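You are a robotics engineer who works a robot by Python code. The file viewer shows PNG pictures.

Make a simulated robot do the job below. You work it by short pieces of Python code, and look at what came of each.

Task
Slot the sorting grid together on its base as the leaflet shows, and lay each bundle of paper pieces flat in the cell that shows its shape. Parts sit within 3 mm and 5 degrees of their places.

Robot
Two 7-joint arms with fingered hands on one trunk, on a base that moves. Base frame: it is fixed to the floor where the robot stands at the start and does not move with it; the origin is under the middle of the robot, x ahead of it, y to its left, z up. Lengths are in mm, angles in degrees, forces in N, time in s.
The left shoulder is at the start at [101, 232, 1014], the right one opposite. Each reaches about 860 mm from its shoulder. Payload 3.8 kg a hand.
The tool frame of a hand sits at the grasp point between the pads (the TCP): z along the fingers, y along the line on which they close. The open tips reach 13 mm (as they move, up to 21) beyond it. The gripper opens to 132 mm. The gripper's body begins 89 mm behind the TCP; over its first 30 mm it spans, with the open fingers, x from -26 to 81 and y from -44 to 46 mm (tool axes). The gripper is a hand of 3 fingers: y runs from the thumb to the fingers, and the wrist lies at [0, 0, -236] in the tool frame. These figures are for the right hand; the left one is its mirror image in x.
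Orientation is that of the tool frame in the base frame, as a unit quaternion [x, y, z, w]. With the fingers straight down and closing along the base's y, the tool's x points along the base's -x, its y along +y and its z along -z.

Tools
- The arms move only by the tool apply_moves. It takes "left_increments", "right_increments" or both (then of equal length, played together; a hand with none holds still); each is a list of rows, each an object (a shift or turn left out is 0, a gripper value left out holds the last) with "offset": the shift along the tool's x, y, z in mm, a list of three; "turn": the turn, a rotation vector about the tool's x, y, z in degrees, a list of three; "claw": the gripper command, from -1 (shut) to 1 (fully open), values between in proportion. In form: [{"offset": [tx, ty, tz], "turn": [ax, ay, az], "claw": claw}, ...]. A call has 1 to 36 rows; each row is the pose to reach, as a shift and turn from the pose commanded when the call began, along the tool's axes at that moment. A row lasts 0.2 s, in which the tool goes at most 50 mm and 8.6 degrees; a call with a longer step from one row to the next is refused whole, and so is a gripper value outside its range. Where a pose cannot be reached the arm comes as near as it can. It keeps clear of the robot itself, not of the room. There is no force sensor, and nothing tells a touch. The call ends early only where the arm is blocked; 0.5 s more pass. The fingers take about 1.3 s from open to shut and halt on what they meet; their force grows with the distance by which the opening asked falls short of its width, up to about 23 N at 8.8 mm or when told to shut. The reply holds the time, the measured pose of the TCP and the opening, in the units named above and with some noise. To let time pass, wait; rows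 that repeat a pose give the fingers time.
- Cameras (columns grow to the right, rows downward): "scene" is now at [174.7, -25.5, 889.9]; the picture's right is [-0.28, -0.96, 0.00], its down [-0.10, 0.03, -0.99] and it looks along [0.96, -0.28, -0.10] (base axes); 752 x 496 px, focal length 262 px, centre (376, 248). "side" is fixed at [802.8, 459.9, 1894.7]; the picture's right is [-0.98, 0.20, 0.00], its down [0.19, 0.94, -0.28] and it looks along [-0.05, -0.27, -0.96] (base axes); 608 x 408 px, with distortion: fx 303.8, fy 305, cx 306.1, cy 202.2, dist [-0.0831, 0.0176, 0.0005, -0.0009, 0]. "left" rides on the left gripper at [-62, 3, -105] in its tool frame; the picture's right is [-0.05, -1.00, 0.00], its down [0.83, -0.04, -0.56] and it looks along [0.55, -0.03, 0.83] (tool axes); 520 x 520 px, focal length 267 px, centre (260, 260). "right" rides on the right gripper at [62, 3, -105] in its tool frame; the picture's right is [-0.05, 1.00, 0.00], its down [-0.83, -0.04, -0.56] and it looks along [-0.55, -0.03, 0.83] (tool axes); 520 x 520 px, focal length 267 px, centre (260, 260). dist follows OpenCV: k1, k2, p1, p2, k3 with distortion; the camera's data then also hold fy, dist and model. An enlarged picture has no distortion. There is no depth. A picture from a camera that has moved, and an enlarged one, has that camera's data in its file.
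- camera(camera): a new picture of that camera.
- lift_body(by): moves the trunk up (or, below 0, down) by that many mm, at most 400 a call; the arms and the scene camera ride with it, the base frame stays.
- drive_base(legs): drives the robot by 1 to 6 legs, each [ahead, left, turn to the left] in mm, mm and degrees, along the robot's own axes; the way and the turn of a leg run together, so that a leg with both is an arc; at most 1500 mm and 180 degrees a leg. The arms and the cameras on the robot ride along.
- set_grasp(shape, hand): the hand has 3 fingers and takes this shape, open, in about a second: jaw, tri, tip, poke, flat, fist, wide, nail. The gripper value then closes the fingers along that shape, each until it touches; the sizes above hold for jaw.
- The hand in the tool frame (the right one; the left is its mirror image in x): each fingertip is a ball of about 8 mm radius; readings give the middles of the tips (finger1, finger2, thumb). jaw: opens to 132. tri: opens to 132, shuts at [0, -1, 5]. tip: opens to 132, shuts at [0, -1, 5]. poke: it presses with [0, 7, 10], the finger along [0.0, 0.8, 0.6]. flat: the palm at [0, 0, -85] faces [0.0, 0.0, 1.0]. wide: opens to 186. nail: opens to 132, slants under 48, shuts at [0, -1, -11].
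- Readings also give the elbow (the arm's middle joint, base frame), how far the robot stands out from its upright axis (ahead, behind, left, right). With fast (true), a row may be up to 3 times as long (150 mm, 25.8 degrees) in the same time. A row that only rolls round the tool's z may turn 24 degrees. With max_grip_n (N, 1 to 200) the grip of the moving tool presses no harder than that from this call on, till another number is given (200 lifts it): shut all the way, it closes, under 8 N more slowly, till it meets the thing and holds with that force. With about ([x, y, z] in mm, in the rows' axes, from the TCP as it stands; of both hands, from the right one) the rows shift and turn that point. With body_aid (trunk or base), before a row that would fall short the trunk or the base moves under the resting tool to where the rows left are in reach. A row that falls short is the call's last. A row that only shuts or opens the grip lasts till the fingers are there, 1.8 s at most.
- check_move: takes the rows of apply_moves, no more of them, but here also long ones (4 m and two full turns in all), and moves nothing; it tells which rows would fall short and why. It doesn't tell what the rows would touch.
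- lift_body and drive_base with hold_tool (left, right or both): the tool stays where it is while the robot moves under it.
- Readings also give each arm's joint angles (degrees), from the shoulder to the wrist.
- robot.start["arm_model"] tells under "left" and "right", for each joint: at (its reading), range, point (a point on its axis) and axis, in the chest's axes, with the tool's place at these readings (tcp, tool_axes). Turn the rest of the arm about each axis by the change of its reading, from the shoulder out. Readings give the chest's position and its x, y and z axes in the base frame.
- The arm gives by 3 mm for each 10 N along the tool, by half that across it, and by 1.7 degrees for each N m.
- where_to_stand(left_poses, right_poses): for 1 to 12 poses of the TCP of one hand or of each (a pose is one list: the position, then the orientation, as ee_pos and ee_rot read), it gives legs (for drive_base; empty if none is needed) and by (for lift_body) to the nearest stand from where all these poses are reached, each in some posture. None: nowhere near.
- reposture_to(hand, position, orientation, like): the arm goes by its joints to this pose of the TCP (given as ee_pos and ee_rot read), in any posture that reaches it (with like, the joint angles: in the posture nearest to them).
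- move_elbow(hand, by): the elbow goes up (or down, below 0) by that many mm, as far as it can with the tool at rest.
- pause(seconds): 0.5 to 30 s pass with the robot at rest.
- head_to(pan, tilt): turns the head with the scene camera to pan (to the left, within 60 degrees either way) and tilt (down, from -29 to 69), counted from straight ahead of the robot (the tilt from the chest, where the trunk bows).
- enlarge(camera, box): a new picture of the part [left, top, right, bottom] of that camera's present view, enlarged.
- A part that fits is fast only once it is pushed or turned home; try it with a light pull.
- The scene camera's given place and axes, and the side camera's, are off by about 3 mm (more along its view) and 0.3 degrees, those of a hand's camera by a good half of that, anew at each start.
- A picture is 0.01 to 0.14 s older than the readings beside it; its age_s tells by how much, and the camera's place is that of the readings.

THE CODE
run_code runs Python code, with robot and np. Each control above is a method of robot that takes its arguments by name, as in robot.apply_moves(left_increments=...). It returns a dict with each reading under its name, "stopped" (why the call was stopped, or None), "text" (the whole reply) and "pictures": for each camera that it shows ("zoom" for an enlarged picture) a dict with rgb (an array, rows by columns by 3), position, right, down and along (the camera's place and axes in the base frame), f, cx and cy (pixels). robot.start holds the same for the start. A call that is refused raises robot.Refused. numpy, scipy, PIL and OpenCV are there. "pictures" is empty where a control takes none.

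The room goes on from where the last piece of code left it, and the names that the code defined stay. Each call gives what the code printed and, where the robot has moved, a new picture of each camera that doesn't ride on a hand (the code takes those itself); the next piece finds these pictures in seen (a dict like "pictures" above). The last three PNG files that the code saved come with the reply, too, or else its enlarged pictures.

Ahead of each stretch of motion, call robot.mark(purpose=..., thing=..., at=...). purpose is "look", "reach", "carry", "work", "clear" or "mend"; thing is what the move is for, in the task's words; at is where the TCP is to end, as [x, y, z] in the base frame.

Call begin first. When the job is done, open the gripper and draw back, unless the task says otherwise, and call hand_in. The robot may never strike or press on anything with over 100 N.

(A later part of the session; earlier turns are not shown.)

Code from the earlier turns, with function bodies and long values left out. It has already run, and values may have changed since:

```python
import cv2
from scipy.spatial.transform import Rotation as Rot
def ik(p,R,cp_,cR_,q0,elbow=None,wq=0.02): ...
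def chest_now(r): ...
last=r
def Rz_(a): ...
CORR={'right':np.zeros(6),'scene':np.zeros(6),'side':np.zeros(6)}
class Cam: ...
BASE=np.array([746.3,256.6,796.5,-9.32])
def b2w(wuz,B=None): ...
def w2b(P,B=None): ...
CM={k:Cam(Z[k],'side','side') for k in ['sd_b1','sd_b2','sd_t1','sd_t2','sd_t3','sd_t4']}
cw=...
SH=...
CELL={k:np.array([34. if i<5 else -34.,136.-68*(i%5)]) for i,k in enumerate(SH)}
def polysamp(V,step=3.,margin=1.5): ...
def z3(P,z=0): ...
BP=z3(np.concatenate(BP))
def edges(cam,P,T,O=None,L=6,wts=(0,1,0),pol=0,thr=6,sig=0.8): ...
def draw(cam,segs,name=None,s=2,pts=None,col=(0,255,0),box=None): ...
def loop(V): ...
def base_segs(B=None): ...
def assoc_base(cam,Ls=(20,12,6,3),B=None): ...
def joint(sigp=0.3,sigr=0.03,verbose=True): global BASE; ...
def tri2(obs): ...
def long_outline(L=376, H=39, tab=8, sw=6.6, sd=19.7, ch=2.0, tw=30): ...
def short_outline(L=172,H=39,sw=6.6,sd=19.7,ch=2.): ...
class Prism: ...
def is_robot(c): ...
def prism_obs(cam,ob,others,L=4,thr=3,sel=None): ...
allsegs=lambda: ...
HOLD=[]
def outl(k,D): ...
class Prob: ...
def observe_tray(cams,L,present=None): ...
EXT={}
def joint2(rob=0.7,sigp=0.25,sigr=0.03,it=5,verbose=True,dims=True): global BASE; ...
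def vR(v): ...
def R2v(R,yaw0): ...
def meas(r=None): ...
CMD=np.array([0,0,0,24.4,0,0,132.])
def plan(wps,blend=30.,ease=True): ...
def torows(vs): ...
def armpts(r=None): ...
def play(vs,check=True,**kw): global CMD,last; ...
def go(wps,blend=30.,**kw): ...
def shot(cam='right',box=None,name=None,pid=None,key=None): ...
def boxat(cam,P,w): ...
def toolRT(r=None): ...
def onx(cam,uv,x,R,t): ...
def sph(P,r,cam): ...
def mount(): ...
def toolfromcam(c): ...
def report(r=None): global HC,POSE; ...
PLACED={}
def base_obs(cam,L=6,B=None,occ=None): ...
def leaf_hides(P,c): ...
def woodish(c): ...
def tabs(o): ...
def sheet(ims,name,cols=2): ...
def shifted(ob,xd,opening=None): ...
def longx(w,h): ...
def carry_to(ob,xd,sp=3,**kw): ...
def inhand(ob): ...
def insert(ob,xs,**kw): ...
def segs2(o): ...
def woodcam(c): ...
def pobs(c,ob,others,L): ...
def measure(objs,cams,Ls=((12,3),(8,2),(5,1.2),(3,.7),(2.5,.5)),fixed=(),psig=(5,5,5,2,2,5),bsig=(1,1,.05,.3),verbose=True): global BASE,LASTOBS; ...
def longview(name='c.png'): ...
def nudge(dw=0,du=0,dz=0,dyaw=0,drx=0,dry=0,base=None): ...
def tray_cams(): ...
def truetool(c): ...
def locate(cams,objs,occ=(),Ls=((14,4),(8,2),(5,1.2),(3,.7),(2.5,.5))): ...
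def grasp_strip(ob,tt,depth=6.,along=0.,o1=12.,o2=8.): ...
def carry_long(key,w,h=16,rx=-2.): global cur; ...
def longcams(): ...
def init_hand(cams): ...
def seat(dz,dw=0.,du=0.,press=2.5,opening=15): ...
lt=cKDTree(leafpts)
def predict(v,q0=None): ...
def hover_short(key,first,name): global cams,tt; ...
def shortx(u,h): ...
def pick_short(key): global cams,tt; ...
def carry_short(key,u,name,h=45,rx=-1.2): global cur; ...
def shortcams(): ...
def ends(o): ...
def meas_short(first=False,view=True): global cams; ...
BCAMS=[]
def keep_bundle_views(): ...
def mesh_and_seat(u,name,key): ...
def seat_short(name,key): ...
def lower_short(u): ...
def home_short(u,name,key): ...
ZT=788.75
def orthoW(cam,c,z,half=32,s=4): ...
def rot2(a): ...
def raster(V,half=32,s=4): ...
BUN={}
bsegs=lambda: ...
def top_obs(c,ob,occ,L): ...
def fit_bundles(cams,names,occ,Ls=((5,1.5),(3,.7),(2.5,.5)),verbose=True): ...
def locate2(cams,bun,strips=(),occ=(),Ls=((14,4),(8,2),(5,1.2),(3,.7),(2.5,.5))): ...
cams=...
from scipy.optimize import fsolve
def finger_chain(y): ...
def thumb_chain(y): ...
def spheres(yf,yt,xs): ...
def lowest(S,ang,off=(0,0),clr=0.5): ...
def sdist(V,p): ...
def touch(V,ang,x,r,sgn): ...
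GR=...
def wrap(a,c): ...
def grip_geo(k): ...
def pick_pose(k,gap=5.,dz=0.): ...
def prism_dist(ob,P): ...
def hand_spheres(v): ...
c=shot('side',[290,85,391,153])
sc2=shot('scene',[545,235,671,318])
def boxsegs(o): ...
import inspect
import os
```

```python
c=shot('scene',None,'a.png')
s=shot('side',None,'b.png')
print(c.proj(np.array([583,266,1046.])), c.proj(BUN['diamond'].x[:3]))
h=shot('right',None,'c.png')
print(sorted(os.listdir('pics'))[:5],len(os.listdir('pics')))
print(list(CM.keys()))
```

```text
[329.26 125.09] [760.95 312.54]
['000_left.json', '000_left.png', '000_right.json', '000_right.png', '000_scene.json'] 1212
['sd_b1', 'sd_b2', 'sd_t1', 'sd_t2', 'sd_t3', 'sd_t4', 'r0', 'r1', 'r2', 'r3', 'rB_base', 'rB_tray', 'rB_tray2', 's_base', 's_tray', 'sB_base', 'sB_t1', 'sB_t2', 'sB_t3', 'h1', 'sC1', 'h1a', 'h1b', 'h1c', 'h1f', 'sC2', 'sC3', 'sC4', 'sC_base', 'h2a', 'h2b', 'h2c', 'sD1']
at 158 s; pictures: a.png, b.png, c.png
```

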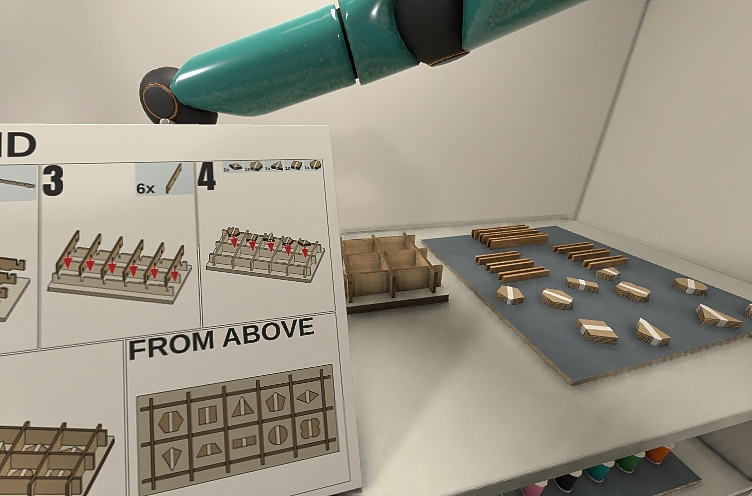

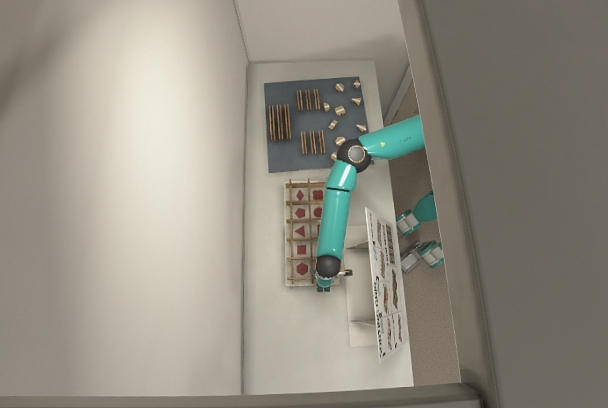

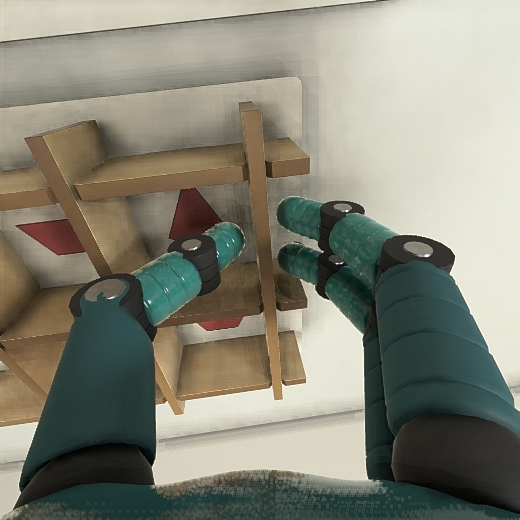

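```python
c=shot('scene',[125,335,345,490],'a.png')
c=shot('scene',[196,150,336,300],'b.png')
c=shot('scene',[480,240,752,400],'c.png')
```

```text
at 158 s; pictures: a.png, b.png, c.png
```

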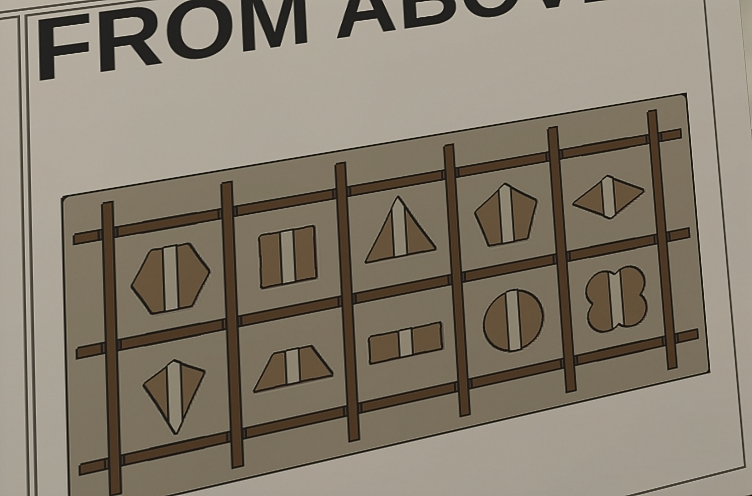

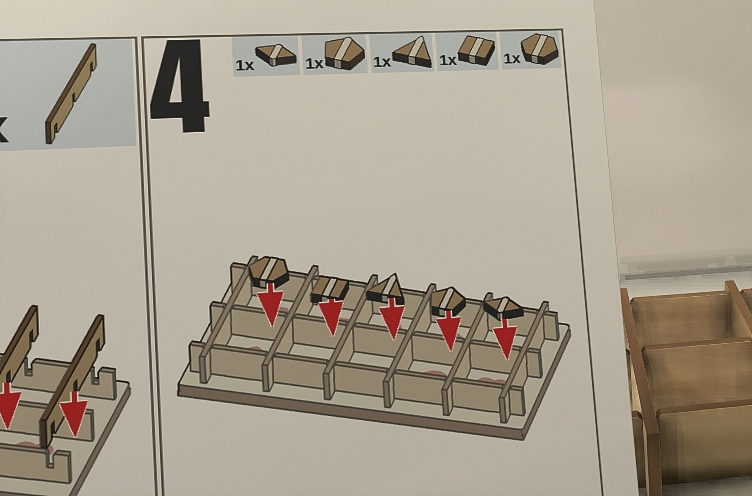

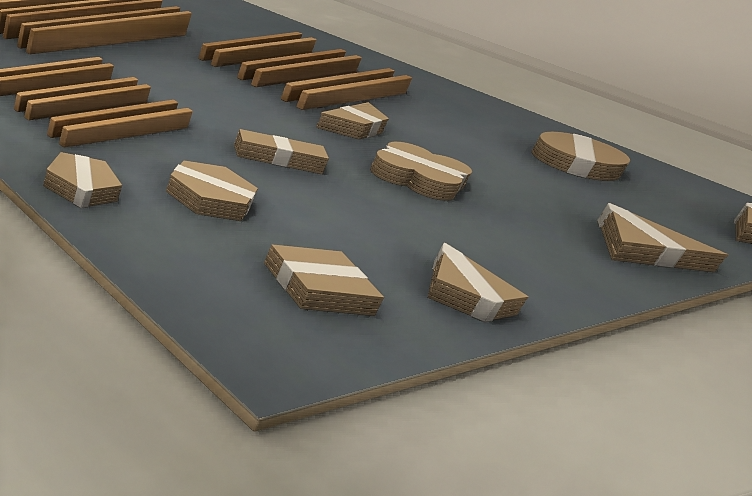

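```python
for k in GR: print(k,pick_pose(k),grip_geo(k))
def predpath(vs,q0=None,step=3):
    q=np.array(q0 if q0 is not None else last['right_joint angles'],float)
    cpN,cRN=chest_now(last)
    for i,v in enumerate(vs):
        q,e,pts=ik(v[:3],vR(v),cpN,cRN,q)
        if i%step==0 or i==len(vs)-1:
            ch=[pts[1],pts[3],pts[5],v[:3]-vR(v)[:,2]*90]
            cl=[lt.query(np.linspace(ch[j],ch[j+1],30))[0].min().round(0) for j in range(3)]
            print(i,v[:4].round(0),'q',q.round(0),'e',round(e,1),'elb',pts[3].round(0),cl)
    return q
def hover_pose(k,gap=5.):
    v=pick_pose(k,gap); v[2]=824; v[:3]-=[0.3,-0.8,2.0]; return v
hv=hover_pose('diamond')
up=nudge(0,0,48)
w1=np.r_[b2w(np.array([-20,-100,0.]))[:2],880,-45,0,0,25]
w2=hv.copy(); w2[2]=875
vs=plan([(up,22,18),(w1,47,120),(w2,47,40),(hv,25)])
print(len(vs)); predpath(vs)
print(robot.check_move(right_increments=torows(vs))['text'])
print({k:v for k,v in robot.start['arm_model']['right'].items()} if isinstance(robot.start['arm_model']['right'],dict) else robot.start['arm_model']['right'])
```

```text
diamond [ 413.86 -331.04  802.65 -104.25    0.      0.     32.27] (np.float64(19.135234209706184), np.float64(-2.8647657902938164))
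pentagon [585.72 -15.25 802.65  45.37   0.     0.    41.16] (np.float64(23.58235406715294), np.float64(-1.4070028147209577))
triangle [ 436.38 -248.48  802.65 -124.26    0.      0.     34.75] (np.float64(20.376173283710653), np.float64(-0.12382671628934716))
square [478.83 -58.27 802.65 -30.37   0.     0.    42.  ] (np.float64(24.0), np.float64(0.0))
hexagon [550.15 -76.85 802.65 -68.86   0.     0.    48.04] (np.float64(27.02135545769596), np.float64(-0.031203425561688647))
quatre [ 520.5  -215.11  802.65  -78.62    0.      0.     46.65] (np.float64(26.327068034623053), np.float64(0.822992153886748))
circle [ 492.48 -328.37  802.65 -100.      0.      0.     45.11] (np.float64(25.55591311638881), np.float64(-1.378639865316753))
rect [ 564.06 -156.65  802.65 -138.55    0.      0.     26.  ] (np.float64(16.0), np.float64(0.0))
trapezoid [ 570.29 -244.19  802.65  -92.89    0.      0.     30.  ] (np.float64(18.0), np.float64(0.0))
kite [ 447.97 -117.55  802.65 -131.72    0.      0.     39.22] (np.float64(22.608602691152427), np.float64(-3.3913973088475764))
23
0 [736. 429. 843. -12.] q [ 93.  43. -86.  70.  94. -69.  -8.] e 0.0 elb [ 607.  145. 1155.] [np.float64(165.0), np.float64(108.0), np.float64(124.0)]
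3 [728. 355. 878. -21.] q [ 94.  57. -86.  85.  94. -71.   4.] e 0.0 elb [ 607.   74. 1187.] [np.float64(234.0), np.float64(137.0), np.float64(126.0)]
6 [709. 219. 879. -38.] q [ 90.  77. -88. 102.  94. -70.  16.] e 0.0 elb [ 572.  -36. 1210.] [np.float64(312.0), np.float64(150.0), np.float64(133.0)]
9 [662.  89. 879. -54.] q [ 85.  99. -91. 115.  94. -65.  22.] e 0.0 elb [ 496. -126. 1240.] [np.float64(355.0), np.float64(206.0), np.float64(194.0)]
12 [593. -30. 878. -68.] q [ 80. 121. -97. 124.  95. -56.  21.] e 0.0 elb [ 390. -177. 1278.] [np.float64(359.0), np.float64(304.0), np.float64(296.0)]
15 [ 522. -149.  877.  -82.] q [  76.  138. -109.  122.  101.  -48.    9.] e 0.0 elb [ 297. -184. 1307.] [np.float64(359.0), np.float64(424.0), np.float64(419.0)]
18 [ 451. -267.  876.  -97.] q [  79.  147. -122.  107.  113.  -47.   -9.] e 0.0 elb [ 242. -181. 1307.] [np.float64(359.0), np.float64(553.0), np.float64(548.0)]
21 [ 414. -330.  833. -104.] q [  87.  144. -139.   93.  122.  -42.  -19.] e 0.0 elb [ 250. -194. 1279.] [np.float64(359.0), np.float64(598.0), np.float64(616.0)]
22 [ 414. -330.  822. -104.] q [  89.  143. -142.   92.  122.  -41.  -19.] e 0.0 elb [ 254. -196. 1273.] [np.float64(359.0), np.float64(597.0), np.float64(616.0)]
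every row is in reach
right fingertips at the last pose, as now bent (base frame): [[431.0, -322.0, 819.0], [427.0, -346.0, 819.0], [398.0, -326.0, 820.0]]
{'at': [149.9, 62.54, -47.51, 114.29, 142.28, -115.17, 15.92], 'range': [[-66.0, 170.0], [-23.0, 147.0], [-147.0, 147.0], [2.0, 144.0], [-164.0, 164.0], [-115.0, 115.0], [-172.0, 172.0]], 'point': [[20.0, -173.9, 0.0], [30.2, -231.7, 36.3], [64.3, -280.0, 112.9], [134.4, -371.3, 309.3], [98.2, -293.0, 359.4], [9.6, -116.9, 405.0], [39.2, -116.9, 358.6]], 'axis': [[0.0, -0.9553, 0.2955], [0.8652, -0.1482, -0.4791], [0.3524, -0.4999, 0.7911], [-0.8789, -0.4671, 0.0964], [-0.4379, 0.8704, 0.2252], [0.8109, 0.2742, 0.517], [0.5376, 0.0001, -0.8432]], 'slides': [False, False, False, False, False, False, False], 'tcp': [136.7, -116.8, 205.7], 'tool_axes': [[-0.8432, 0.0, -0.5376], [0.0, 1.0, 0.0], [0.5376, 0.0001, -0.8432]]}
at 158 s; pictures: scene, side
```

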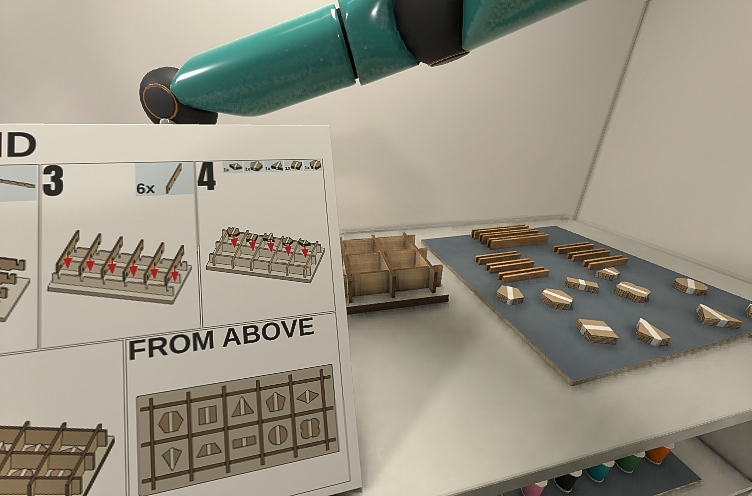

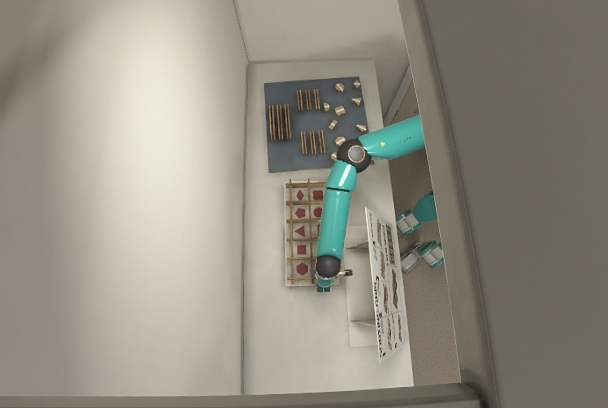

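```python
robot.mark(purpose='reach',thing='diamond bundle of paper pieces',at=hv[:3].round(1).tolist())
r=play(vs)
def hand_shots(P,w=260,name='a.png'):
    c1=shot('right',boxat('right',np.array(P,float),w)); return c1
cz=hand_shots(BUN['diamond'].x[:3],220)
cams=[cz,HC]
tt=locate2(cams,[BUN[k] for k in ['diamond','circle','triangle','quatre','kite']])
draw(cz,sum([BUN[k].segs() for k in ['diamond','circle','triangle']],[]),'a.png',s=2)
draw(HC,sum([BUN[k].segs() for k in BUN],[]),'b.png',s=2)
```

```text
t 162.7 stopped None | pose [ 413.03 -332.23  823.18 -104.13    0.      0.09   30.6 ] err [-0.53 -1.98  1.18  0.12  0.    0.09] read-cam [ 0.47  1.23  0.12  0.   -0.   -0.09] 
  q [78.5, 137.0, -140.5, 92.4, 137.4, -34.8, -28.1] elbow [288.9, -191.2, 1290.1] leaf 358 tips [[12.0, 23.2, 6.6], [-11.7, 24.2, 4.1], [-0.7, -25.0, 4.0]]
located 99 pts; tcp [ 415.4  -332.43  823.65 -104.06    0.03    0.09] err [ 1.85 -2.19  1.65  0.19  0.03  0.09] vs reading [ 1.9  -1.43  0.35] sd [0.24 0.3  0.12]
at 163 s; pictures: scene, side, a.png, b.png
```

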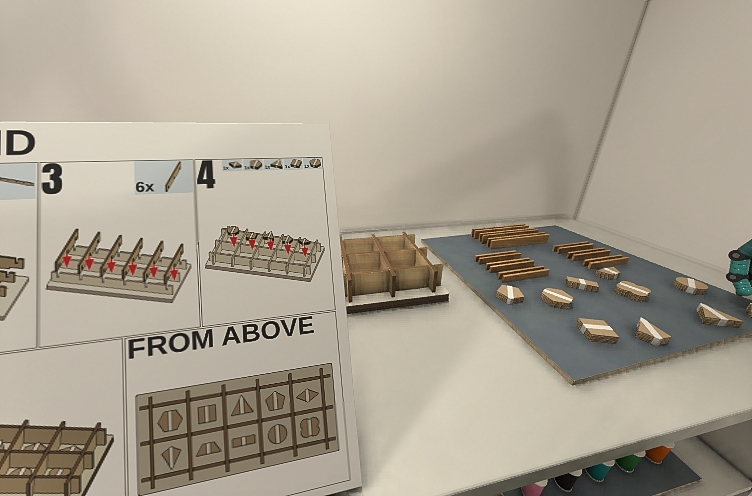

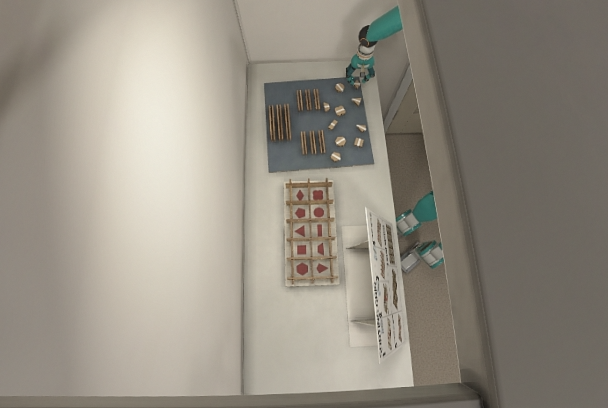

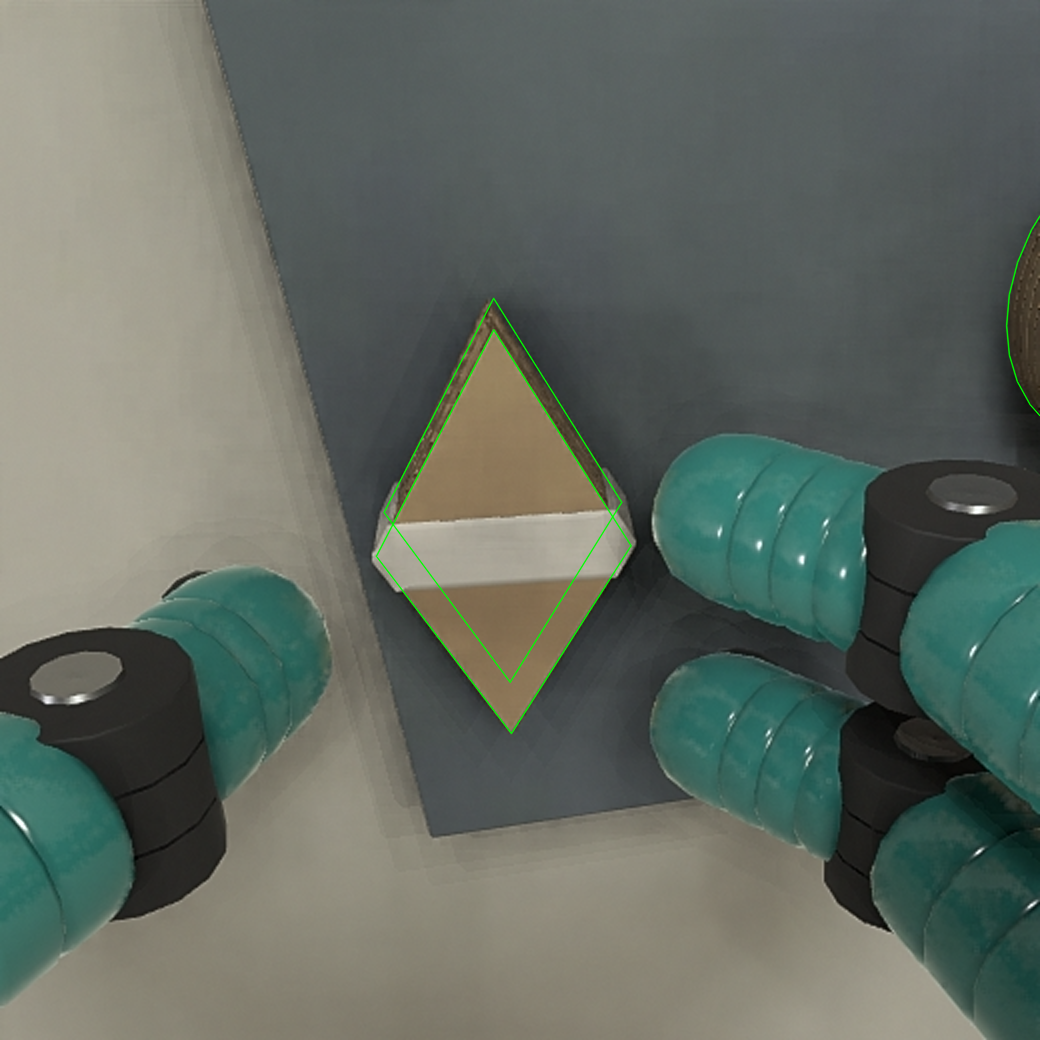

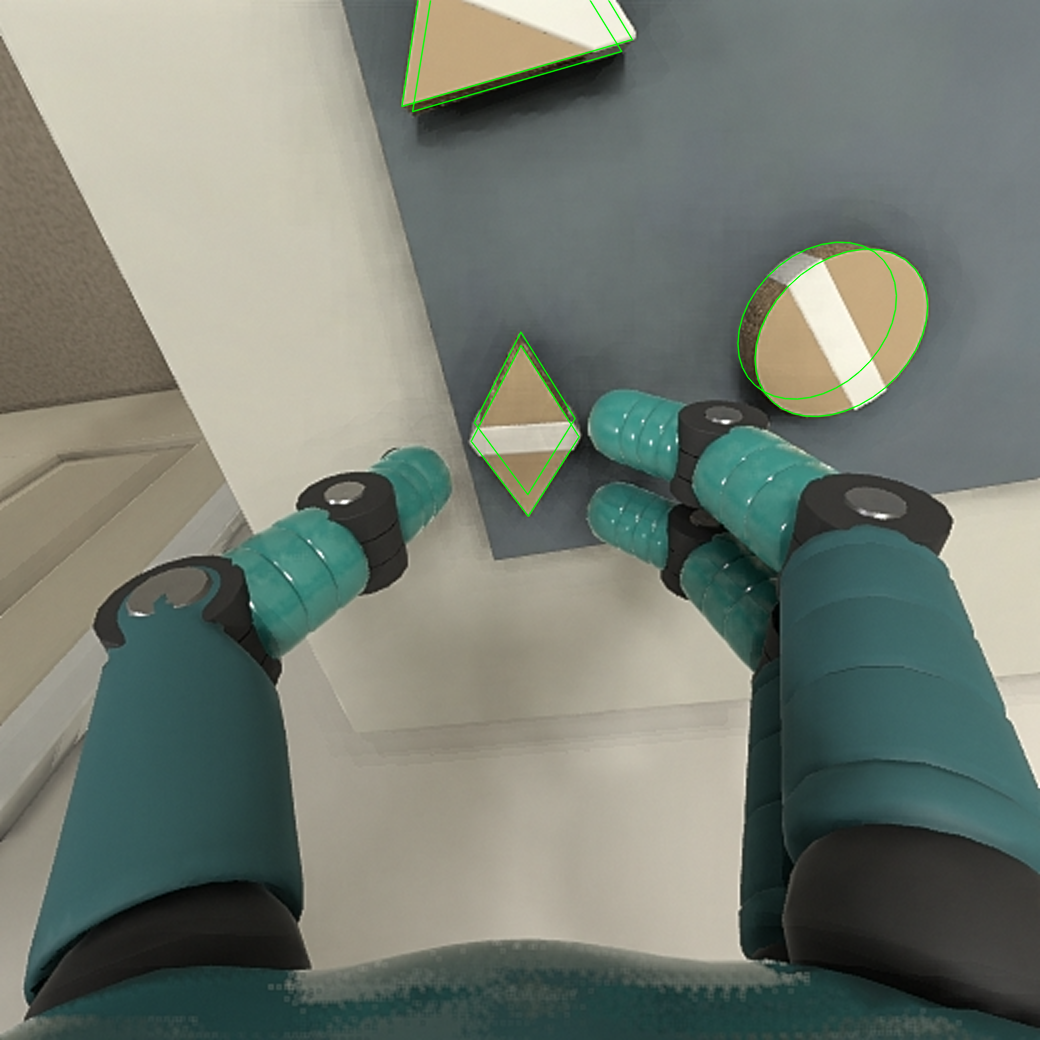

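```python
def descend_pose(k,tt,gap=5.,dz=0.):
    tg=pick_pose(k,gap,dz); v=CMD.copy(); v[:3]+=tg[:3]-tt[:3]; v[3]+=wrap(tg[3]-tt[3],0); v[4:6]-=tt[4:6]*0.0; v[6]=tg[6]; return v
v=descend_pose('diamond',tt); print(v)
mid=v.copy(); mid[2]+=10
r=go([(mid,12,4),(v,6)])
cz=hand_shots(BUN['diamond'].x[:3],220)
tt=locate2([cz,HC],[BUN[k] for k in ['diamond','circle','triangle']])
print('target',pick_pose('diamond'))
draw(cz,sum([BUN[k].segs() for k in ['diamond','circle','triangle']],[]),'a.png',s=2)
e=tt[:3]-pick_pose('diamond')[:3]
if np.linalg.norm(e[:2])<1.5 and -0.9<e[2]<1.5:
    v=CMD.copy(); v[6]=0
    r=play([v],max_grip_n=6); print(r['text'])
    cz2=hand_shots(BUN['diamond'].x[:3],220); cz2.extra=cz.extra
    draw(cz2,BUN['diamond'].segs(),'b.png',s=2)
```

```text
[ 412.01 -328.85  801.   -104.44    0.      0.     32.27]
t 163.6 stopped None | pose [ 412.63 -330.68  803.28 -104.08   -0.07    0.08   30.6 ] err [ 0.62 -1.83  2.28  0.37 -0.07  0.08] read-cam [ 0.87  1.68 -0.18  0.11  0.    0.01] 
  q [82.9, 135.1, -146.4, 91.3, 138.2, -32.0, -28.9] elbow [294.8, -189.6, 1275.9] leaf 358 tips [[12.0, 23.2, 6.6], [-11.7, 24.2, 4.1], [-0.7, -25.0, 4.0]]
located 100 pts; tcp [ 412.92 -330.59  803.18 -104.03    0.      0.09] err [ 0.91 -1.73  2.19  0.42  0.    0.09] vs reading [-0.58 -1.59  0.08] sd [0.17 0.25 0.09]
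target [ 413.86 -331.04  802.65 -104.25    0.      0.     32.27]
t 164.9 stopped None | pose [ 412.49 -330.58  803.1  -104.1    -0.02    0.06   18.6 ] err [ 0.48 -1.73  2.11  0.34 -0.02  0.06] read-cam [ 0.81  1.58 -0.2  -0.03  0.02 -0.06] 
  q [82.9, 135.1, -146.5, 91.3, 138.2, -32.0, -28.9] elbow [296.9, -196.3, 1279.9] leaf 358 tips [[12.1, 15.8, 5.2], [-12.1, 17.0, 4.8], [-0.1, -18.8, 3.9]]
t: 164.9
left_ee_pos: [388.6, 587.3, 1232.3]
left_ee_rot: [-0.213, 0.977, 0.0, -0.001]
left_grip_width: 131.8
left_shape: jaw
left_fingertips: [[-12.0, 73.8, 4.8], [12.5, 74.7, 4.4], [-0.1, -76.2, 3.7]]
left_joint angles: [119.5, 65.1, -51.9, 107.1, -53.5, 115.5, -8.0]
left_elbow: [228.3, 793.6, 1325.0]
right_ee_pos: [413.3, -329.0, 802.9]
right_ee_rot: [0.789, 0.615, 0.0, 0.0]
right_grip_width: 18.6
right_shape: jaw
right_fingertips: [[12.1, 15.8, 5.2], [-12.1, 17.0, 4.8], [-0.1, -18.8, 3.9]]
right_joint angles: [82.9, 135.1, -146.5, 91.3, 138.2, -32.0, -28.9]
right_elbow: [296.9, -196.3, 1279.9]
right joints allow a turn about the tool's z of: [210.0, -150.0]
trunk travel left (down, up): [-459.0, 23.0]
robot x, y, heading: [145.0, 307.4, 24.4]
stands out: [426.0, 280.0, 480.0, 744.0]
chest position: [147.6, 306.8, 1163.4]
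chest axes: [[0.8851, 0.4054, -0.2284], [-0.4164, 0.9092, 0.0], [0.2077, 0.0952, 0.9736]]
head pan, tilt: [-45.7, 25.1]
at 165 s; pictures: scene, side, a.png, b.png
```

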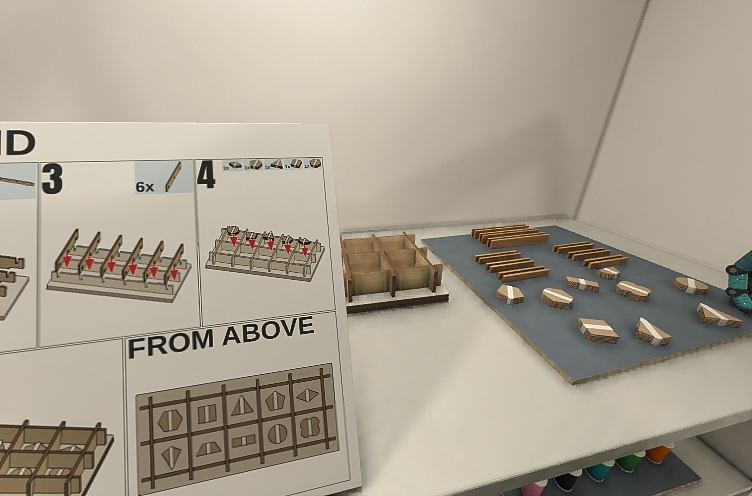

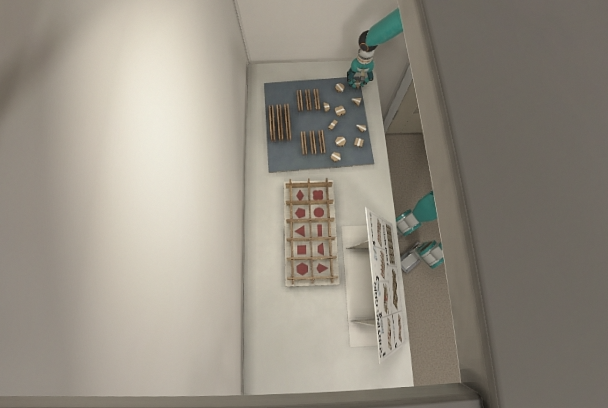

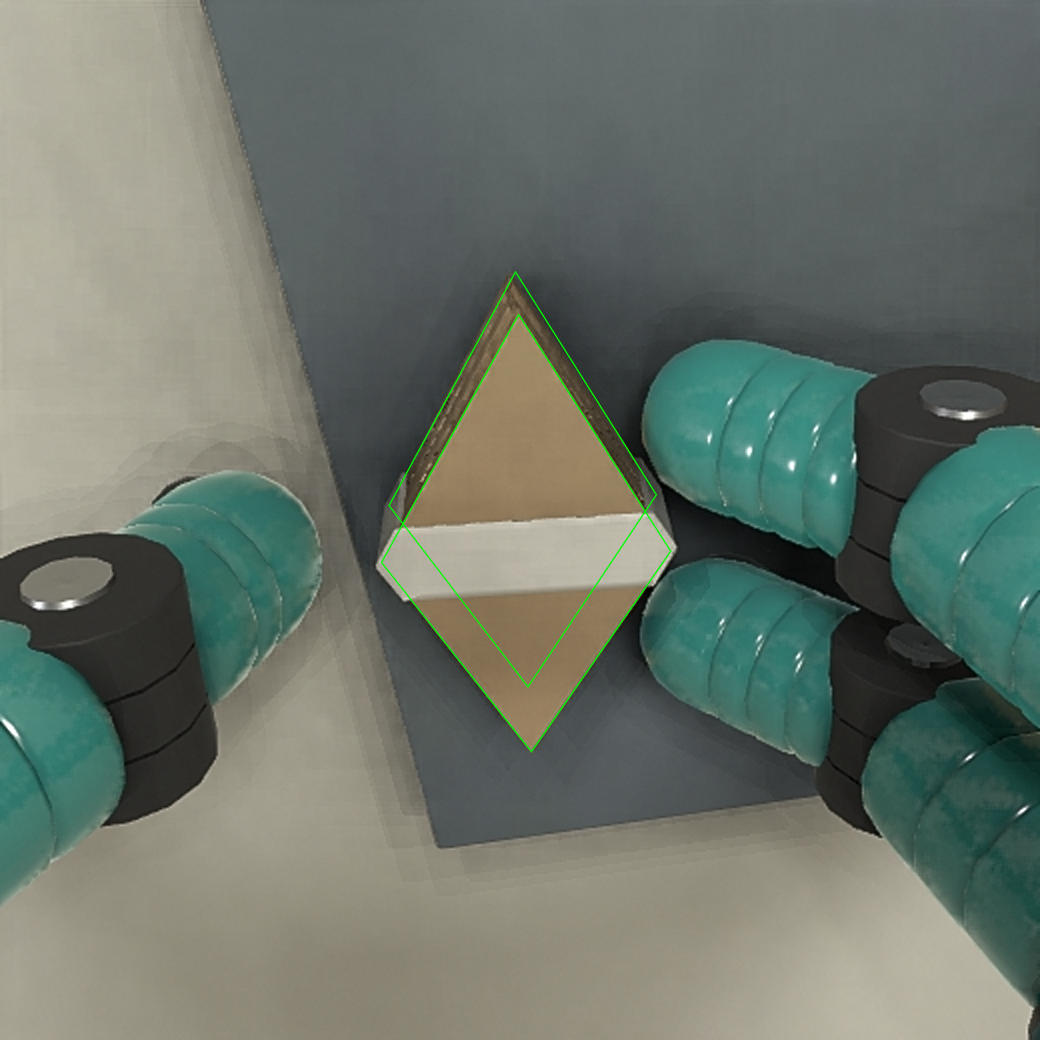

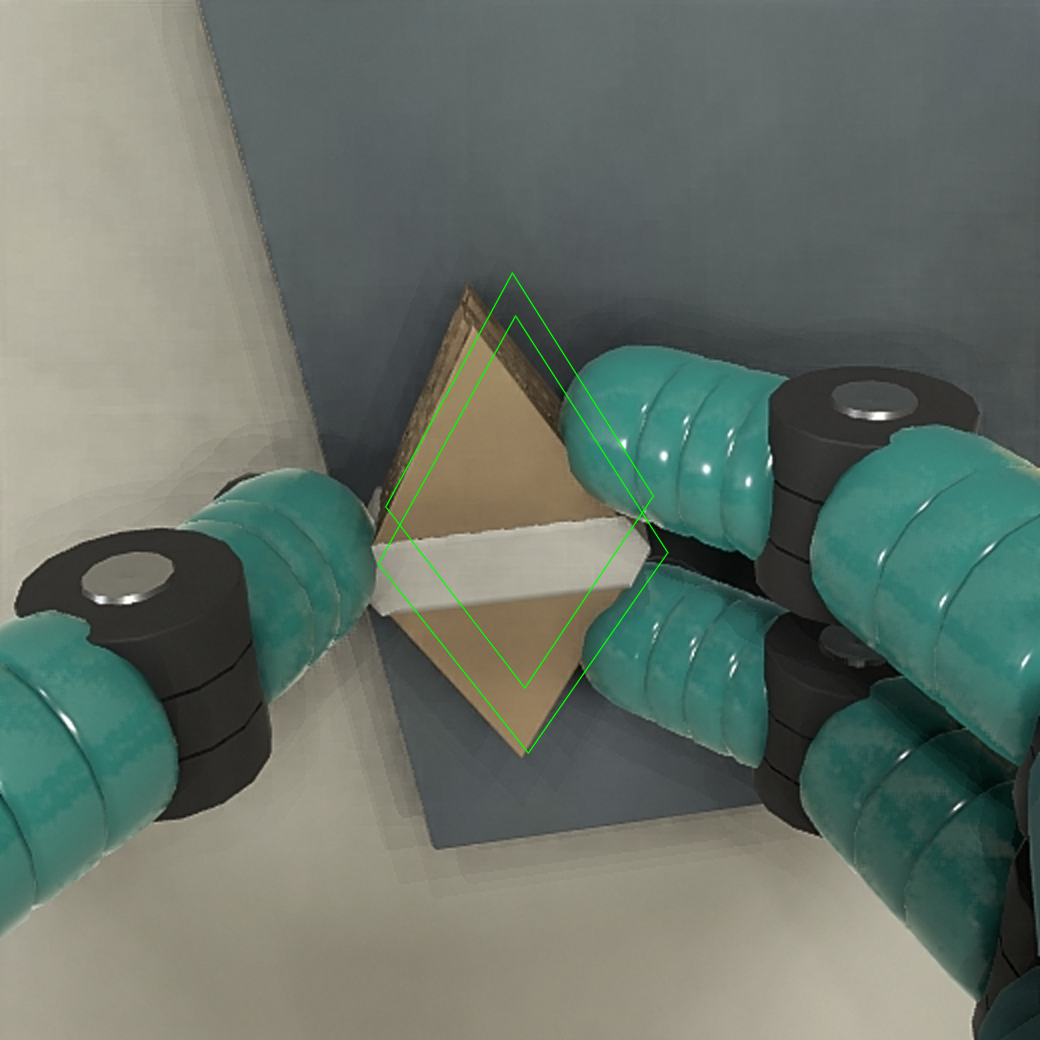

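```python
def band_pts(ob,bw):
    V=ob.V; out=[]
    for s in (-1,1):
        xs=np.linspace(-30,30,241); ins=[x for x in xs if cv2.pointPolygonTest(V.astype(np.float32),(float(x),float(s*bw)),True)>1.5]
        for x in np.arange(ins[0],ins[-1],1.5): out.append([x,s*bw,ob.th/2+0.3,s])
    return np.array(out)
def held_obs(c,ob,occ,L,bw=4.0):
    R,t=ob.RT(); cp_=c.pose()[0]
    # top outline
    V=ob.V; Pl=[];Tl=[]
    per=np.r_[V,V[:1]]; seg=np.diff(per,axis=0); sl=np.linalg.norm(seg,axis=1); cs=np.r_[0,np.cumsum(sl)]
    for s in np.arange(0.5,cs[-1],1.2):
        i=np.searchsorted(cs,s,side='right')-1
        if len(V)<10 and min(s-cs[i],cs[i+1]-s)<1.5: continue
        p=per[i]+seg[i]*(s-cs[i])/sl[i]
        if abs(p[1])<bw+1.2: continue
        Pl.append([p[0],p[1],ob.th/2]); Tl.append([*(seg[i]/sl[i]),0])
    Pl=np.array(Pl); Tl=np.array(Tl); area=np.sum(per[:-1,0]*per[1:,1]-per[1:,0]*per[:-1,1]); Ol=np.cross(Tl,[0,0,1])*np.sign(area)
    P=Pl@R.T+t; T=Tl@R.T; O=Ol@R.T
    k=L*c.f/267.
    m,n,ok,d=edges(c,P,T,O,L=k,wts=None,thr=2.0,sig=1.0)
    ins=c.sample(m-n*4); out=c.sample(m+n*4); ins2=c.sample(m-n*8)
    ok&=woodish(ins)&~is_robot(out)&~is_robot(c.sample(m+n*2))&~is_robot(ins2)&(np.abs(np.nan_to_num(ins-ins2)).max(1)<9)
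    for o in occ: ok&=~o.hides(P,cp_)
    B=band_pts(ob,bw); Pb=B[:,:3]@R.T+t
    mb,nb,okb,db=edges(c,Pb,np.tile(R[:,0],(len(B),1)),B[:,3:4]*R[:,1],L=k,wts=(0,0,1),pol=-1,thr=4,sig=1.0)
    okb&=woodish(c.sample(mb+nb*4))&~is_robot(c.sample(mb-nb*4))
    for o in occ: okb&=~o.hides(Pb,cp_)
    return dict(Pl=Pl[ok],m=m[ok],n=n[ok],B=B[okb],mb=mb[okb],nb=nb[okb])
BW=4.0
def fit_held(ob,cams,occ=(),psig=(4,4,3,6,6,8),Ls=((8,4),(5,2.5),(3,1.2),(2,.7),(1.2,.5)),x0=None,verbose=True):
    global HOBS
    x0=ob.x.copy() if x0 is None else np.array(x0,float); bw=BW
    for L,rob in Ls:
        pb=Prob(); pb.add('x',ob.x,x0,psig); pb.add('bw',[bw],[BW],[0.3]); HOBS=[]; TS=[]
        for c in cams:
            o=held_obs(c,ob,occ,L,bw); HOBS.append(np.r_[o['m'],o['mb']]); sc=c.f/267.
            if len(o['m'])>3:
                def f(x,c=c,o=o):
                    R,t=ob.RT(x); return np.sum((c.proj(o['Pl']@R.T+t)-o['m'])*o['n'],1)
                pb.term(f,['x'],rob*sc**.5,min(1,(30/len(o['m']))**.5)/0.5); TS.append(pb.terms[-1])
            if len(o['mb'])>3:
                def g(x,b,c=c,o=o):
                    R,t=ob.RT(x); P=o['B'][:,:3].copy(); P[:,1]=o['B'][:,3]*b[0]; return np.sum((c.proj(P@R.T+t)-o['mb'])*o['nb'],1)
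                pb.term(g,['x','bw'],rob*sc**.5,min(1,(12/len(o['mb']))**.5)/0.5); TS.append(pb.terms[-1])
        b=pb.solve(4); ob.x=b['x']; bw=b['bw'][0]
    if verbose: print('held',ob.x,'sd',pb.sd['x'],'bw',round(bw,2),[(len(r_),round(float(np.median(np.abs(r_))),2)) for t in TS for r_ in [t[0](*[b[k] for k in t[1]])]])
    return pb
import copy
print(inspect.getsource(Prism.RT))
X0={k:BUN[k].x.copy() for k in BUN}
ob=copy.deepcopy(BUN['diamond']); fit_held(ob,[cz],psig=(4,4,3,8,6,6)); print('before',BUN['diamond'].x)
i1=draw(cz,ob.segs(),None,s=2,pts=HOBS[0],box=(130,100,390,420))
cz2.extra=cz.extra
ob=copy.deepcopy(BUN['diamond']); ob.x[0]-=1.5; ob.x[3]+=4; fit_held(ob,[cz2],psig=(4,4,3,8,6,6))
i2=draw(cz2,ob.segs(),None,s=2,pts=HOBS[0],box=(130,100,390,420)); sheet([i1,i2],'a.png')
```

```text
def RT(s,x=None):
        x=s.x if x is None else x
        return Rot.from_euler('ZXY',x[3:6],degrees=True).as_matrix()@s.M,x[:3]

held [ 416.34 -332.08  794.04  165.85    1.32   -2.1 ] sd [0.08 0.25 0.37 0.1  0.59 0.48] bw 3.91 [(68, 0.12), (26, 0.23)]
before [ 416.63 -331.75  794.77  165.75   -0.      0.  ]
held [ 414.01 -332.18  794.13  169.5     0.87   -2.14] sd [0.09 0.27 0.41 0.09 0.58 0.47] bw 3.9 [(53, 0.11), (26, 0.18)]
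at 165 s; pictures: a.png
```

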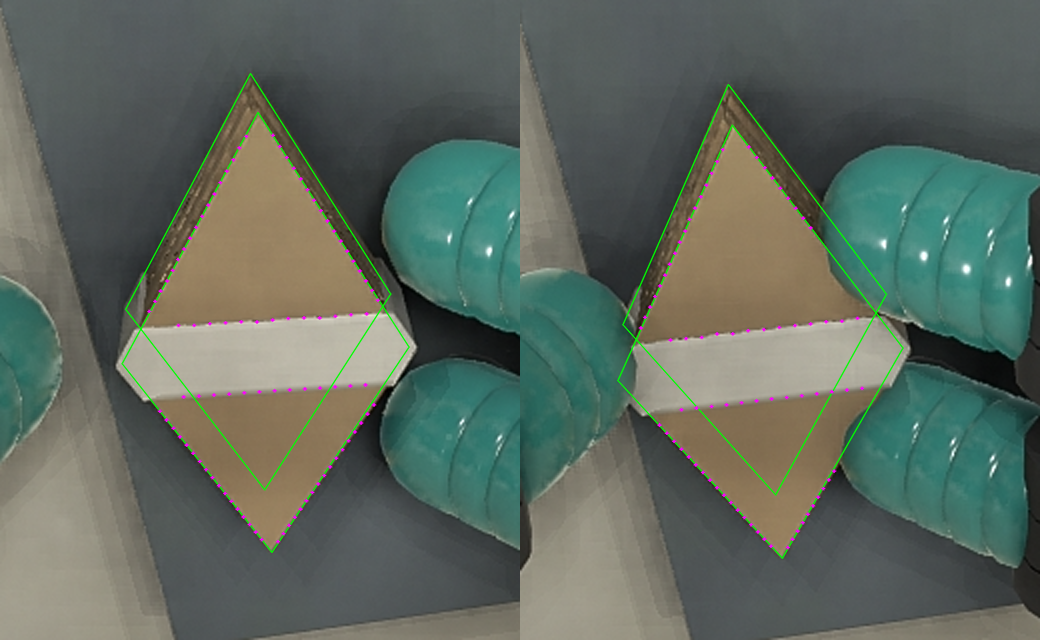

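```python
FLOOR=BASE[2]
def set_inhand(ob,c):
    """flat bundle, pose relative to the hand camera"""
    global INH
    p,Rc=c.pose(); R,t=ob.RT(); INH=(Rc.T@R,Rc.T@(t-p))
def from_inhand(ob,c):
    p,Rc=c.pose(); R=Rc@INH[0]@ob.M.T; ob.x=np.r_[p+Rc@INH[1],Rot.from_matrix(R).as_euler('ZXY',degrees=True)]
SYM={'diamond':180,'pentagon':360,'triangle':360,'square':180,'hexagon':180,'quatre':180,'circle':180,'rect':180,'trapezoid':360,'kite':360}
def place_pose(k,ob,tt,near_yaw=None):
    """true tool pose that has the bundle over its print (z: as tt)"""
    d=(BASE[3]-ob.x[3]+SYM[k]/2)%SYM[k]-SYM[k]/2
    if near_yaw is not None:
        d=min([d+SYM[k]*i for i in (-2,-1,0,1,2)],key=lambda a:abs(tt[3]+a-near_yaw))
    c=b2w(np.r_[CELL[k],0.]); o=Rz_(d)@(tt[:3]-ob.x[:3])
    return np.r_[c[:2]+o[:2],tt[2],tt[3]+d,tt[4:6]],o
def release_z(k,tp,tips,more=3.5,clr=0.7):
    f=(tips[0][1]+tips[1][1])/2; th=-tips[2][1]; off=w2b(np.r_[tp[:2],FLOOR])[:2]-CELL[k]; ang=tp[3]+90-BASE[3]
    return FLOOR+max(lowest(spheres(f+m,th+m,[12,-12]),ang,off,clr) for m in (0,more/2,more))
def locate_grid(cams,occ=(),Ls=((10,3),(6,2),(4,1.2),(3,.7),(2.5,.5)),bun=()):
    c0=cams[0]; m=meas(); R,p=toolfromcam(c0); E=np.r_[c0.R0.T@(m[:3]-p)*0.7,0,0,0]; E0=E.copy(); global GOBS
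    strips=list(PLACED.values())
    for L,rob in Ls:
        for c in cams: c.extra=E
        pb=Prob(); pb.add('E',E,E0,np.r_[[1.5]*3,[.15]*3]); n=[0,0]; GOBS=[]
        for i,c in enumerate(cams):
            o=base_obs(c,L=L,occ=strips+list(occ)); ms=[]; pb.add('dl%d'%i,[0.5],[0.5],[0.5]); pb.add('ds%d'%i,[0],None,[0.2])
            if len(o['idx'])>5:
                n[0]+=len(o['idx']); ms.append(o['m'])
                pb.term(lambda E,dl,c=c,o=o:np.sum((c.proj(b2w(BP[o['idx']],BASE),CORR[c.kind]+E)-o['m'])*o['n'],1)+dl,['E','dl%d'%i],rob,min(1,(60/len(o['idx']))**.5)/0.4)
            if L<=4:
                for ob in strips:
                    o=pobs(c,ob,[j for j in strips if j is not ob]+list(occ),L)
                    if len(o['idx'])<4: continue
                    R,t=ob.RT(); P=o['Pl']@R.T+t; n[1]+=len(P); ms.append(o['m'])
                    pb.term(lambda E,ds,c=c,o=o,P=P:np.sum((c.proj(P,CORR[c.kind]+E)-o['m'])*o['n'],1)+ds*o['sil'],['E','ds%d'%i],rob,min(1,(10/len(P))**.5)/0.8)
            GOBS.append(np.concatenate(ms) if ms else np.zeros((0,2)))
        E=pb.solve(3)['E']
    for c in cams: c.extra=E
    EXT[c0.pid]=E; HC.extra=E; tt=truetool(c0); print('grid pts',n,'tcp',tt,'err',tt-CMD[:6],'vs reading',(tt-m[:6])[:3],'sd',pb.sd['E'][:3]); return tt
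k='diamond'; ob=BUN[k]=copy.deepcopy(BUN[k]); ob.x[:]=[414.0,-332.1,794.75,169.5,0,0]
fit_held(ob,[cz2],psig=(4,4,.1,8,.05,.05),Ls=((2,.7),(1.2,.5))); set_inhand(ob,cz2)
tp,o=place_pose(k,ob,tt,-99); zr=release_z(k,tp,last['right_fingertips']); print(tp,o,'release tcp z',zr,'bottom over floor',zr-o[2]-6-FLOOR)
up=CMD.copy(); up[2]=872
ov=np.r_[tp[:2],zr+9-1.5,tp[3]-0.2,0,0,0]; w2=ov.copy(); w2[2]=875
vs=plan([(up,25,45),(w2,47,30),(ov,15)]); print(len(vs)); predpath(vs)
for v in vs: print(v[:3].round(0),end='')
```

```text
held [ 414.32 -331.85  794.76  169.33    0.01   -0.01] sd [0.03 0.05 0.09 0.09 0.05 0.05] bw 3.94 [(53, 0.12), (26, 0.64)]
[ 752.23  117.46  803.18 -102.72    0.      0.09] [-1.44  1.23  8.42] release tcp z 849.3803823961919 bottom over floor 36.167108487019505
17
0 [ 412. -329.  814. -104.] q [  80.  136. -143.   93.  137.  -33.  -28.] e 0.0 elb [ 292. -193. 1289.] [np.float64(358.0), np.float64(587.0), np.float64(615.0)]
3 [ 443. -288.  872. -104.] q [  64.  141. -121.  104.  131.  -38.  -15.] e 0.0 elb [ 283. -172. 1333.] [np.float64(359.0), np.float64(567.0), np.float64(570.0)]
6 [ 525. -180.  873. -104.] q [ 54. 135. -98. 116. 117. -37.  17.] e 0.0 elb [ 333. -164. 1338.] [np.float64(361.0), np.float64(455.0), np.float64(450.0)]
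9 [ 607.  -73.  874. -104.] q [ 55. 122. -79. 117. 104. -50.  45.] e 0.0 elb [ 394. -169. 1297.] [np.float64(360.0), np.float64(346.0), np.float64(340.0)]
12 [ 689.   34.  874. -103.] q [ 65. 102. -71. 107.  97. -66.  60.] e 0.0 elb [ 480. -144. 1228.] [np.float64(358.0), np.float64(262.0), np.float64(254.0)]
15 [ 752.  117.  867. -103.] q [ 73.  84. -70.  93.  93. -75.  63.] e 0.0 elb [ 545.  -85. 1181.] [np.float64(331.0), np.float64(232.0), np.float64(225.0)]
16 [ 752.  117.  857. -103.] q [ 72.  83. -71.  92.  93. -73.  63.] e 0.0 elb [ 547.  -83. 1177.] [np.float64(329.0), np.float64(230.0), np.float64(225.0)]
[ 412. -329.  814.][ 412. -329.  838.][ 419. -319.  864.][ 443. -288.  872.][ 471. -252.  873.][ 498. -216.  873.][ 525. -180.  873.][ 552. -145.  873.][ 580. -109.  873.][607. -73. 874.][634. -37. 874.][662.  -1. 874.][689.  34. 874.][716.  70. 875.][740. 101. 875.][752. 117. 867.][752. 117. 857.]
at 165 s; pictures: none, as the robot has not moved
```

```python
def fit_held(ob,cams,occ=(),psig=(4,4,3,6,6,8),Ls=((8,4),(5,2.5),(3,1.2),(2,.7),(1.2,.5)),x0=None,verbose=True):
    global HOBS
    x0=ob.x.copy() if x0 is None else np.array(x0,float); bw=BW
    for L,rob in Ls:
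        pb=Prob(); pb.add('x',ob.x,x0,psig); HOBS=[]; TS=[]
        for i,c in enumerate(cams):
            o=held_obs(c,ob,occ,L,bw); HOBS.append(np.r_[o['m'],o['mb']]); sc=c.f/267.
            if len(o['m'])>3:
                def f(x,c=c,o=o):
                    R,t=ob.RT(x); return np.sum((c.proj(o['Pl']@R.T+t)-o['m'])*o['n'],1)
                pb.term(f,['x'],rob*sc**.5,min(1,(30/len(o['m']))**.5)/0.5); TS.append(pb.terms[-1])
            if len(o['mb'])>3:
                pb.add('bw%d'%i,[BW,0],[BW,0],[0.3,0.3])
                def g(x,b,c=c,o=o):
                    R,t=ob.RT(x); P=o['B'][:,:3].copy(); P[:,1]=o['B'][:,3]*b[0]+b[1]; return np.sum((c.proj(P@R.T+t)-o['mb'])*o['nb'],1)
                pb.term(g,['x','bw%d'%i],rob*sc**.5,min(1,(12/len(o['mb']))**.5)/0.5); TS.append(pb.terms[-1])
        b=pb.solve(4); ob.x=b['x']
    if verbose: print('held',ob.x,'sd',pb.sd['x'],[b[k] for k in b if k[:2]=='bw'],[(len(r_),round(float(np.median(np.abs(r_))),2)) for t in TS for r_ in [t[0](*[b[k] for k in t[1]])]])
    return pb
def cell_err(k,ob):
    return np.r_[w2b(ob.x[:3])[:2]-CELL[k],ob.x[2]-6-FLOOR,(ob.x[3]-BASE[3]+SYM[k]/2)%SYM[k]-SYM[k]/2,ob.x[4:6]]
robot.mark(purpose='carry',thing='diamond bundle of paper pieces',at=np.r_[tp[:2],zr].round(1).tolist())
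r=play(vs)
def look_cell(k):
    global cz,cw
    ob=BUN[k]; from_inhand(ob,HC)
    cw=shot('right',[90,20,430,360]); cz=shot('right',boxat('right',ob.x[:3]+[0,0,6],170))
    init_hand([cw]); from_inhand(ob,cw)
    tt=locate_grid([cw,HC],occ=[ob]); cz.extra=cw.extra; from_inhand(ob,cw); print('rigid   ',cell_err(k,ob))
    fit_held(ob,[cz],psig=(2,2,2,4,4,4),Ls=((4,2),(3,1.2),(2,.7),(1.2,.5))); print('measured',cell_err(k,ob))
    draw(cw,ob.segs()+bsegs()+sum([s.segs() for s in PLACED.values()],[]),'a.png',s=2,pts=GOBS[0]); draw(cz,ob.segs(),'b.png',s=2,pts=HOBS[0])
    return tt
tt=look_cell('diamond')
```

```text
t 168.8 stopped None | pose [ 752.05  115.67  860.43 -103.06   -0.1     0.13   19.1 ] err [-0.19 -1.79  3.55 -0.14 -0.1   0.13] read-cam [ 1.75  1.93 -0.23 -0.01  0.03 -0.04] 
  q [65.4, 82.2, -61.0, 92.1, 89.9, -77.3, 63.1] elbow [545.1, -87.3, 1161.6] leaf 232 tips [[12.4, 15.0, 5.5], [-12.1, 17.8, 4.8], [0.0, -18.0, 4.3]]
grid pts [255, 582] tcp [ 752.95  115.95  859.7  -103.05   -0.09    0.01] err [ 0.71 -1.51  2.81 -0.13 -0.09  0.01] vs reading [-0.85 -1.65 -0.5 ] sd [0.2  0.21 0.13]
rigid    [ 1.12 -1.47 46.66 -0.3   0.07  0.13]
held [753.76 113.17 850.77 174.84   0.43  -2.66] sd [0.09 0.3  0.48 0.09 0.65 0.37] [array([4.04, 0.07])] [(51, 0.17), (26, 0.15)]
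measured [ 0.59 -3.01 45.97  4.2   0.43 -2.66]
at 169 s; pictures: scene, side, a.png, b.png
```

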